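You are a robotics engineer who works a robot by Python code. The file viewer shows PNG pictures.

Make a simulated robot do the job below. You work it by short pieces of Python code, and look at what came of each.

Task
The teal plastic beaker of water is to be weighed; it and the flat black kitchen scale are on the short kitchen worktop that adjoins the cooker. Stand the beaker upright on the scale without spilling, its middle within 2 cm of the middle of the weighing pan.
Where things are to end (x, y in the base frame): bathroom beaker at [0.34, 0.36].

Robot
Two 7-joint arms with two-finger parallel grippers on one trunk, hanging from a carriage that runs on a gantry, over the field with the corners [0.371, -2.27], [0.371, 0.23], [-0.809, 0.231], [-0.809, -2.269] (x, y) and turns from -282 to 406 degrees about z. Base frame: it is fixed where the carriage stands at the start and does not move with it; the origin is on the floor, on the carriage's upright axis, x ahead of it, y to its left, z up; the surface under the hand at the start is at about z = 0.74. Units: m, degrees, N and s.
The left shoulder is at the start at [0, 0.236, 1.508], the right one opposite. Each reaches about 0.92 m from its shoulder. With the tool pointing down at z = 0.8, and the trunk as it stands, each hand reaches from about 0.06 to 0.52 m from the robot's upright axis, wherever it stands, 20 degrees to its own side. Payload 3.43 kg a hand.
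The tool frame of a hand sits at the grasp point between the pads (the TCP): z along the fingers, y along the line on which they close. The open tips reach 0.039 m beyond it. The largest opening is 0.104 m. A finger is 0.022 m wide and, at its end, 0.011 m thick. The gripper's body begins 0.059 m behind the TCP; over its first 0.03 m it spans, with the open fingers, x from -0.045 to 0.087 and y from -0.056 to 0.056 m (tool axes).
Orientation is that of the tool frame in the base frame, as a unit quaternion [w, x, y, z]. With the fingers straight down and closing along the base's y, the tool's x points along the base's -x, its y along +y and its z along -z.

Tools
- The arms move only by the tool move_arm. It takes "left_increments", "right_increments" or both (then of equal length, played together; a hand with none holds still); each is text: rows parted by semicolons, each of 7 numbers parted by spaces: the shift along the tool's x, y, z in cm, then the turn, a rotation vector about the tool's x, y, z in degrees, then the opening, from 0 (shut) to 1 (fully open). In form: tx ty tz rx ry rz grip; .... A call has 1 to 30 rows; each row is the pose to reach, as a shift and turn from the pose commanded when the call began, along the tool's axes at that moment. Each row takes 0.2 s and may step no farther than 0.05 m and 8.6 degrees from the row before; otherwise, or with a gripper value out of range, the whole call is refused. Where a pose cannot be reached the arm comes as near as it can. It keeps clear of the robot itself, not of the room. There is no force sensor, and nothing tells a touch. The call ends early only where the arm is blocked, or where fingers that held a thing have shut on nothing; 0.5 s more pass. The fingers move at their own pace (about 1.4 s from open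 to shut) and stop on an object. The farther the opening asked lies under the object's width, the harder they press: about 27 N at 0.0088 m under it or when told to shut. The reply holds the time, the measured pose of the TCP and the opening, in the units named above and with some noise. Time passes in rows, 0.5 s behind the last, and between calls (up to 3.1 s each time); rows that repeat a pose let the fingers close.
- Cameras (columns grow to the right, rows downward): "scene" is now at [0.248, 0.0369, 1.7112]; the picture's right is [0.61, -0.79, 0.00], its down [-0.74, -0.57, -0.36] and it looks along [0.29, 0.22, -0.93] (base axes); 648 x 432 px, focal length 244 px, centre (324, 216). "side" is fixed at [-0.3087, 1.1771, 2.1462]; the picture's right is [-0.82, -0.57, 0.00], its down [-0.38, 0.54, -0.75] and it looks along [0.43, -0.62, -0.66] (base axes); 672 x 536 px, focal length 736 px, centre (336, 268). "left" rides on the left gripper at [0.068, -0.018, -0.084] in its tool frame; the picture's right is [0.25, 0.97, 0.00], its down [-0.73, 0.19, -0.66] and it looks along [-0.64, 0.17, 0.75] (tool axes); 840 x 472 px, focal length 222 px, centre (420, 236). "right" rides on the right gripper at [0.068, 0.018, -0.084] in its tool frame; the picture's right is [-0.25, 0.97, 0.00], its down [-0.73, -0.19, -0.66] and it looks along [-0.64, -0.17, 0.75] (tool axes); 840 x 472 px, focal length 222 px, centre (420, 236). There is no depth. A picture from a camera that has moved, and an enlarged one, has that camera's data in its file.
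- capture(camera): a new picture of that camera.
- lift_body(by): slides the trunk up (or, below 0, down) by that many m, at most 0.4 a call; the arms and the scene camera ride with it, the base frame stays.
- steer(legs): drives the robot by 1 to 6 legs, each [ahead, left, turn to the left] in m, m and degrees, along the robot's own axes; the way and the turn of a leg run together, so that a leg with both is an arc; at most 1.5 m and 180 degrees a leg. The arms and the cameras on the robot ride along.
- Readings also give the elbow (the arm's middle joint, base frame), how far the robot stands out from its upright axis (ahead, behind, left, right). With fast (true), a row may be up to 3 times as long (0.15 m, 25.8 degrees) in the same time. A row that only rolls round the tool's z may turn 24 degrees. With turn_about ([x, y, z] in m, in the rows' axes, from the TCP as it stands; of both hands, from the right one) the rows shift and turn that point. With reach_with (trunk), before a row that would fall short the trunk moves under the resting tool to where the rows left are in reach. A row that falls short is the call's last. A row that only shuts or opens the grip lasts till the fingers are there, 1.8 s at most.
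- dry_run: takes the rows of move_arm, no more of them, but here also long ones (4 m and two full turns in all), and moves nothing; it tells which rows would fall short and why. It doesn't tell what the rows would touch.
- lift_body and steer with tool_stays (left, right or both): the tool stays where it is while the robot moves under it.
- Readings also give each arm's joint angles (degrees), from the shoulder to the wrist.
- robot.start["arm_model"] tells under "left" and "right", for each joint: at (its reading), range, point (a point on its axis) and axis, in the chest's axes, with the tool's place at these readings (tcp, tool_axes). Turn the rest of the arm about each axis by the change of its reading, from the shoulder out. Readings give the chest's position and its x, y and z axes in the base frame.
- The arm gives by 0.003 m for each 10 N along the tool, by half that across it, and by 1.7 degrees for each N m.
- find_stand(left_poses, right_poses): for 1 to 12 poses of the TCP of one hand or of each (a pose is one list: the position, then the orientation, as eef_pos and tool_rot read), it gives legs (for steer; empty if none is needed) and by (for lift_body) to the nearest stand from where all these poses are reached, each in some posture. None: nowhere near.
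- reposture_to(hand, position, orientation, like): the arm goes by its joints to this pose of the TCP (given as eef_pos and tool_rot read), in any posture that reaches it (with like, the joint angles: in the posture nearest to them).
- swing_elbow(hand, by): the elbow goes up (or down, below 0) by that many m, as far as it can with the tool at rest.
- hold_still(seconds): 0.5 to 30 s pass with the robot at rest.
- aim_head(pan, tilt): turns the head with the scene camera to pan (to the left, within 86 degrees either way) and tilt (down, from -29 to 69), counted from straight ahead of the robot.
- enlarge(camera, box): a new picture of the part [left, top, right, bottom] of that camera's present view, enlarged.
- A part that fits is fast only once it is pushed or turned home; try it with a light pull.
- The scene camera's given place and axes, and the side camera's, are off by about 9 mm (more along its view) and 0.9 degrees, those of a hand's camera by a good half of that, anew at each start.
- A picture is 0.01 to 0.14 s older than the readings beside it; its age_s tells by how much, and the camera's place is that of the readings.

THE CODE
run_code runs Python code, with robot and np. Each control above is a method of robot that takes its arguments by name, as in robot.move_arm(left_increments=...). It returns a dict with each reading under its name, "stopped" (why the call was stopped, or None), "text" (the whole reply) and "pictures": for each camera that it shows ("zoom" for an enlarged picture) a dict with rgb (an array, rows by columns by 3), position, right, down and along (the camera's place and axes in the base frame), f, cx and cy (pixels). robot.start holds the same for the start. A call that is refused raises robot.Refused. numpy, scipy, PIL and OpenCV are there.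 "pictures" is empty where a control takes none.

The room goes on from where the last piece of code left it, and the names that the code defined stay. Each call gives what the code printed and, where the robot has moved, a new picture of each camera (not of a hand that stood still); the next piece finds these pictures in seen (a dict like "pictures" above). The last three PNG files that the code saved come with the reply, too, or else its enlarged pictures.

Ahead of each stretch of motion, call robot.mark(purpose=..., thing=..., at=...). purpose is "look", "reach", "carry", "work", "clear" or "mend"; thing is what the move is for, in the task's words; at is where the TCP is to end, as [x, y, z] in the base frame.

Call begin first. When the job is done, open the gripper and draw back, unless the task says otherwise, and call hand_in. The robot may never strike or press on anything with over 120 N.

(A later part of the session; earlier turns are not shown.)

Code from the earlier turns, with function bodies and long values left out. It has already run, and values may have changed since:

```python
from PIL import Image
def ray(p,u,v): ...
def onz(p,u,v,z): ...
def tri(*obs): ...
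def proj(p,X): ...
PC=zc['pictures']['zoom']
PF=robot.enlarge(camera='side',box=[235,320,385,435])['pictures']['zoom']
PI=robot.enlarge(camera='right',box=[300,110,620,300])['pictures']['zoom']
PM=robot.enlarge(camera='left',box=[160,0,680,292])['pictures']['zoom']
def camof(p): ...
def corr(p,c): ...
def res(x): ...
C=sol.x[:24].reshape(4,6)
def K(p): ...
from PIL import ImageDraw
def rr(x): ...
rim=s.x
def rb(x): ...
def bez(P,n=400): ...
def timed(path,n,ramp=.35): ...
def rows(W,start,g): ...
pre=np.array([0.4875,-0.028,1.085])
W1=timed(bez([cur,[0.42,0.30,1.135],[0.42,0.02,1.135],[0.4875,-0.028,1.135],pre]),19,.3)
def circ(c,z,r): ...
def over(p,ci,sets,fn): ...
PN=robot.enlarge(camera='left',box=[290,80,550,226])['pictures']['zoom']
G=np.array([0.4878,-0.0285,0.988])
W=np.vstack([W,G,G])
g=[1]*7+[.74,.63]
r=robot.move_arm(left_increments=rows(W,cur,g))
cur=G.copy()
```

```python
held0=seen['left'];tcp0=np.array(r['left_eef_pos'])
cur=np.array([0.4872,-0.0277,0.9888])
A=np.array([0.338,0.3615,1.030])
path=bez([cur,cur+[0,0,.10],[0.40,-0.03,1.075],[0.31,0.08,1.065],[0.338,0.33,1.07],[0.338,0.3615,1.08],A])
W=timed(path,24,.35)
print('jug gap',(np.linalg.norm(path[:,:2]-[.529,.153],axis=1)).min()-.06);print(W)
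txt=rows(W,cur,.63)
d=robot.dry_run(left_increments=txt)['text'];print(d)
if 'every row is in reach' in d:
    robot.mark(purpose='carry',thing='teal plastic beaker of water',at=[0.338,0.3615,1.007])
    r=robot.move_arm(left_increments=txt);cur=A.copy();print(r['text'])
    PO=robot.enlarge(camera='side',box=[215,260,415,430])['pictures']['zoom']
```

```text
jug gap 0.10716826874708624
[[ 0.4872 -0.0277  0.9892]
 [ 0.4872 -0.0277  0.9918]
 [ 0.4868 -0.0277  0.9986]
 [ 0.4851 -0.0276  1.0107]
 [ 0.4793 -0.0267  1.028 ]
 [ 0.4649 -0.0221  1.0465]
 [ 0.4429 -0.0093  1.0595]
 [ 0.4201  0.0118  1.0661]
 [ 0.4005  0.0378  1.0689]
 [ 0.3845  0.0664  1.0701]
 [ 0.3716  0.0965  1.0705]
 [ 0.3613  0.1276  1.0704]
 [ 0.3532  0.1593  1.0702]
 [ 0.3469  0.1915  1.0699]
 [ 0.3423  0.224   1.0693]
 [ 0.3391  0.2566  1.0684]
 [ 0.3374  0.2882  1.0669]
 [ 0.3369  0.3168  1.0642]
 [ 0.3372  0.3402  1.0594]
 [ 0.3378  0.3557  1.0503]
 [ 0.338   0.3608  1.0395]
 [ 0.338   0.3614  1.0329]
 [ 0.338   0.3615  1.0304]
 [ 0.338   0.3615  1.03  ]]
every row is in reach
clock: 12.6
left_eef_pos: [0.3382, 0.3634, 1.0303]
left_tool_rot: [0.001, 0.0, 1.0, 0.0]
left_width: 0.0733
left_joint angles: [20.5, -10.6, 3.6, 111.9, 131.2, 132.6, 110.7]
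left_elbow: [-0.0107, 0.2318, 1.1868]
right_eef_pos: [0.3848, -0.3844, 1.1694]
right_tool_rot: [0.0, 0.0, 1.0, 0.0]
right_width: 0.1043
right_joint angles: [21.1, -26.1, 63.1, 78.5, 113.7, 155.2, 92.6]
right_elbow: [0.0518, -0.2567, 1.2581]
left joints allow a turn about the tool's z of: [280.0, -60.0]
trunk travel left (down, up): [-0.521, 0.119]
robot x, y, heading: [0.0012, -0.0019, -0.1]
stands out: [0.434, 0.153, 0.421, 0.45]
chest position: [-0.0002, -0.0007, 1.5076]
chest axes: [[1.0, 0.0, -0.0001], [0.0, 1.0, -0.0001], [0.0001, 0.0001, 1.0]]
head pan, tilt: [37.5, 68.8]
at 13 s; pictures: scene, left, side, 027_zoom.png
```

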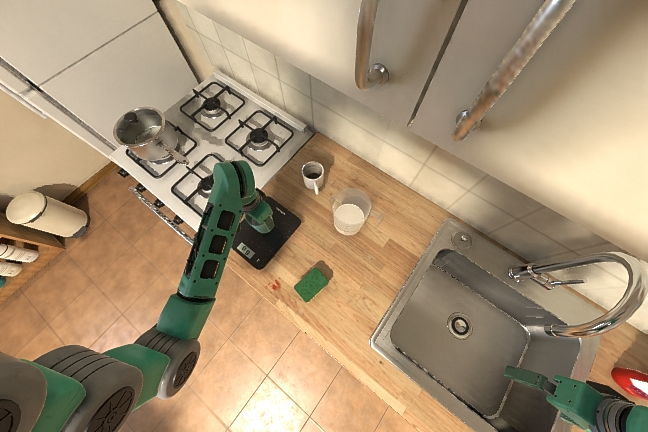

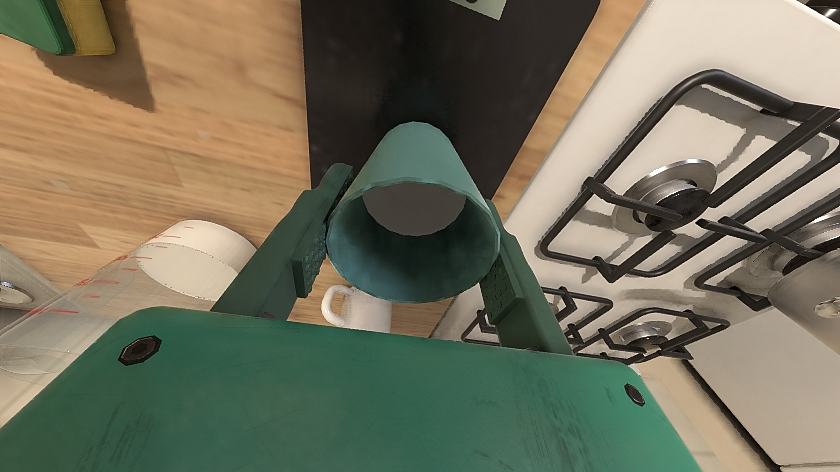

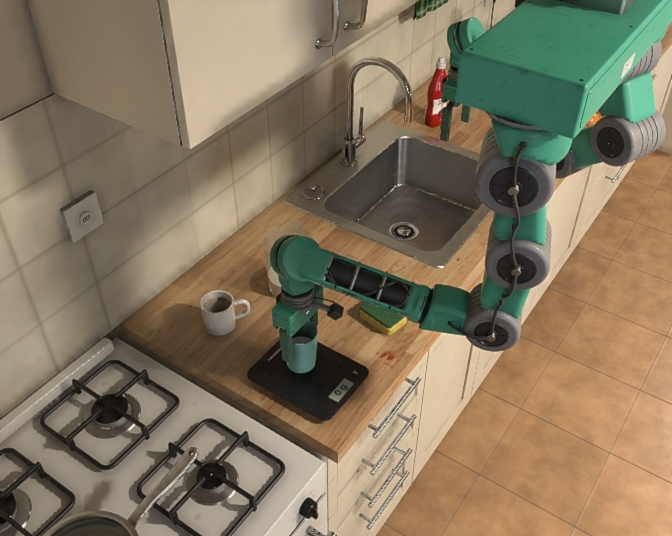

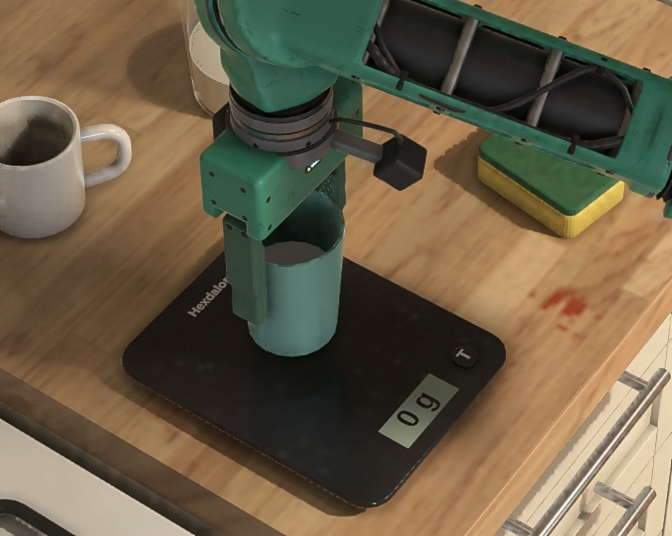

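```python
print(tri((corr(seen['left'],C[2]),499,20),(K(PC),218,261.5),(K(PF),418.5,354)))
cur=np.array(r['left_eef_pos']);B=np.array([0.338,0.362,1.0068])
r=robot.move_arm(left_increments=rows(timed(bez([cur,B]),6,.5),cur,.63));cur=B.copy()
print(r['stopped'],r['left_eef_pos'],r['left_width'])
PO=robot.enlarge(camera='side',box=[235,300,385,430])['pictures']['zoom']
```

```text
(array([0.2491, 0.3909, 0.9278]), [0.0012, 0.0011, 0.0003])
None [0.3385, 0.3604, 1.0059] 0.0733
at 14 s; pictures: scene, left, side, 030_zoom.png
```

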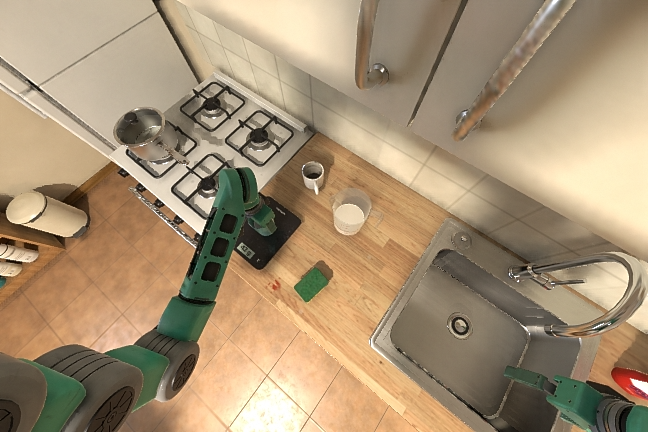

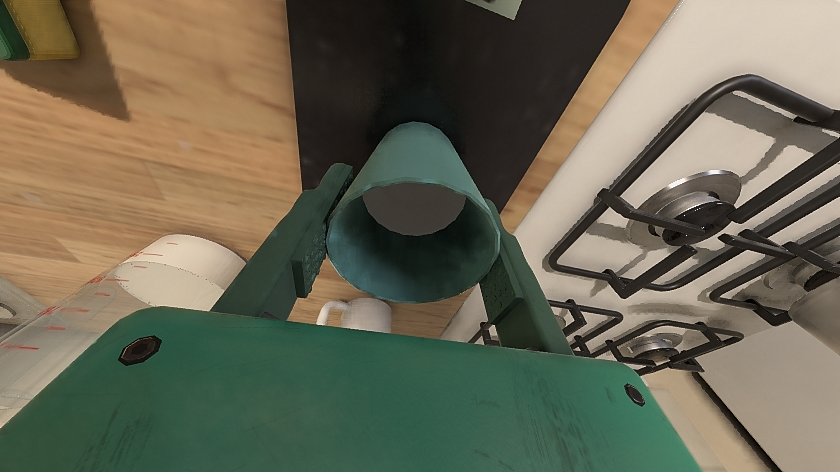

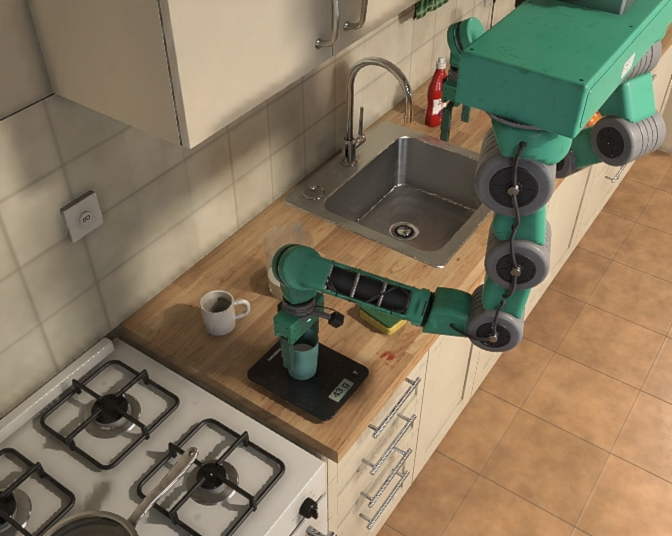

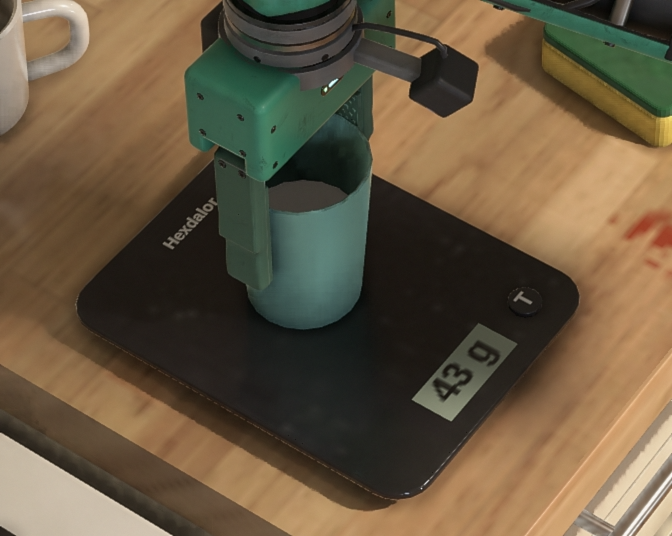

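```python
U=B+[0,0,.145]
W=np.vstack([B,timed(bez([B,U]),8,.45)])
txt=rows(W,cur,1)
d=robot.dry_run(left_increments=txt)['text'];print(d)
if 'every row is in reach' in d:
    robot.mark(purpose='clear',thing='teal plastic beaker of water',at=U.round(4).tolist())
    r=robot.move_arm(left_increments=txt);cur=U.copy();print(r['text'])
    PO=robot.enlarge(camera='side',box=[235,310,385,430])['pictures']['zoom']
    PN=robot.enlarge(camera='left',box=[240,0,660,236])['pictures']['zoom']
    sets=[(circ([.34,.36],1.0224,rim[3]),'red'),(circ([.34,.36],.928,.0307),'yellow')]
    over(PO,1,sets,'f1.png');over(PN,2,sets,'f2.png')
```

```text
every row is in reach
clock: 17.0
left_eef_pos: [0.3368, 0.3603, 1.1532]
left_tool_rot: [0.001, 0.0, 1.0, 0.0]
left_width: 0.1034
left_joint angles: [20.3, -27.4, 45.0, 100.7, 104.7, 165.0, 84.4]
left_elbow: [0.0104, 0.2396, 1.2214]
right_eef_pos: [0.3849, -0.3843, 1.1694]
right_tool_rot: [0.0, 0.0, 1.0, 0.0]
right_width: 0.1043
right_joint angles: [21.1, -26.1, 63.1, 78.5, 113.7, 155.2, 92.6]
right_elbow: [0.0518, -0.2567, 1.2581]
left joints allow a turn about the tool's z of: [280.0, -80.0]
trunk travel left (down, up): [-0.521, 0.119]
robot x, y, heading: [0.0012, -0.0019, -0.1]
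stands out: [0.434, 0.154, 0.427, 0.45]
chest position: [-0.0002, -0.0006, 1.5077]
chest axes: [[1.0, 0.0, 0.0], [0.0, 1.0, 0.0], [0.0, 0.0, 1.0]]
head pan, tilt: [37.5, 68.8]
at 17 s; pictures: scene, left, side, f1.png, f2.png
```

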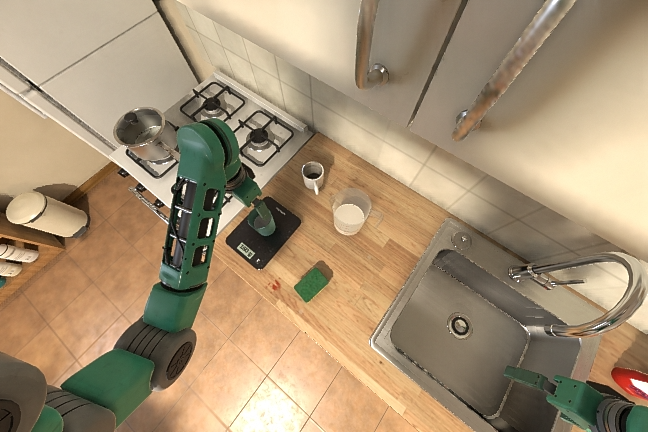

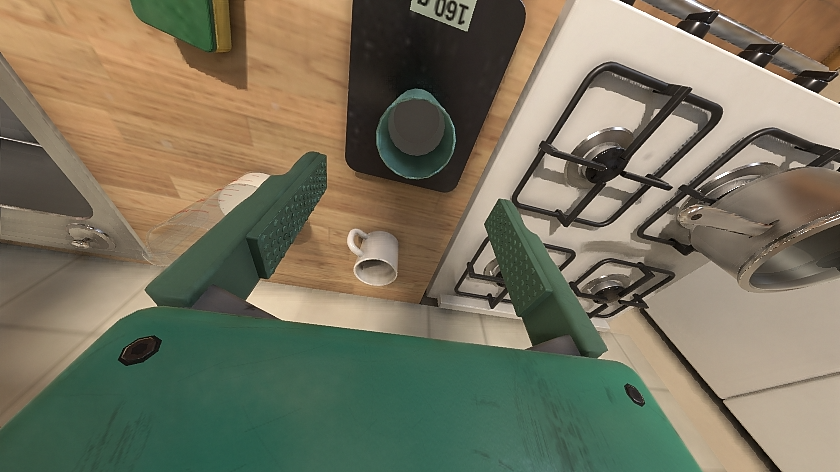

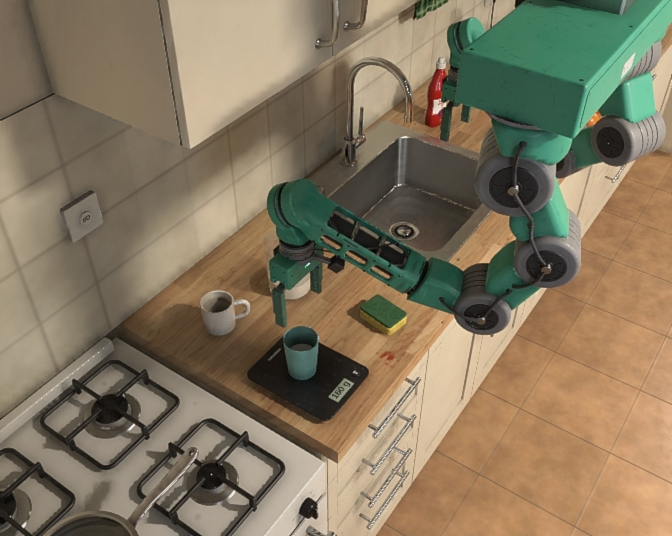

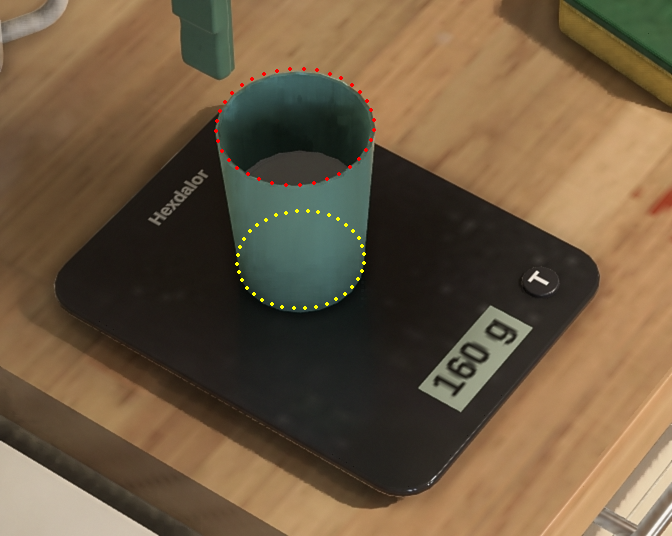

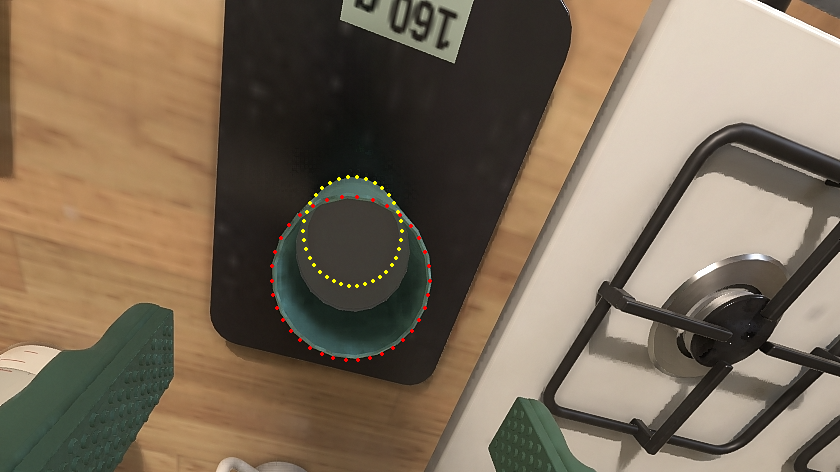

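Request:
hand_in()

```text
Handed in.
```

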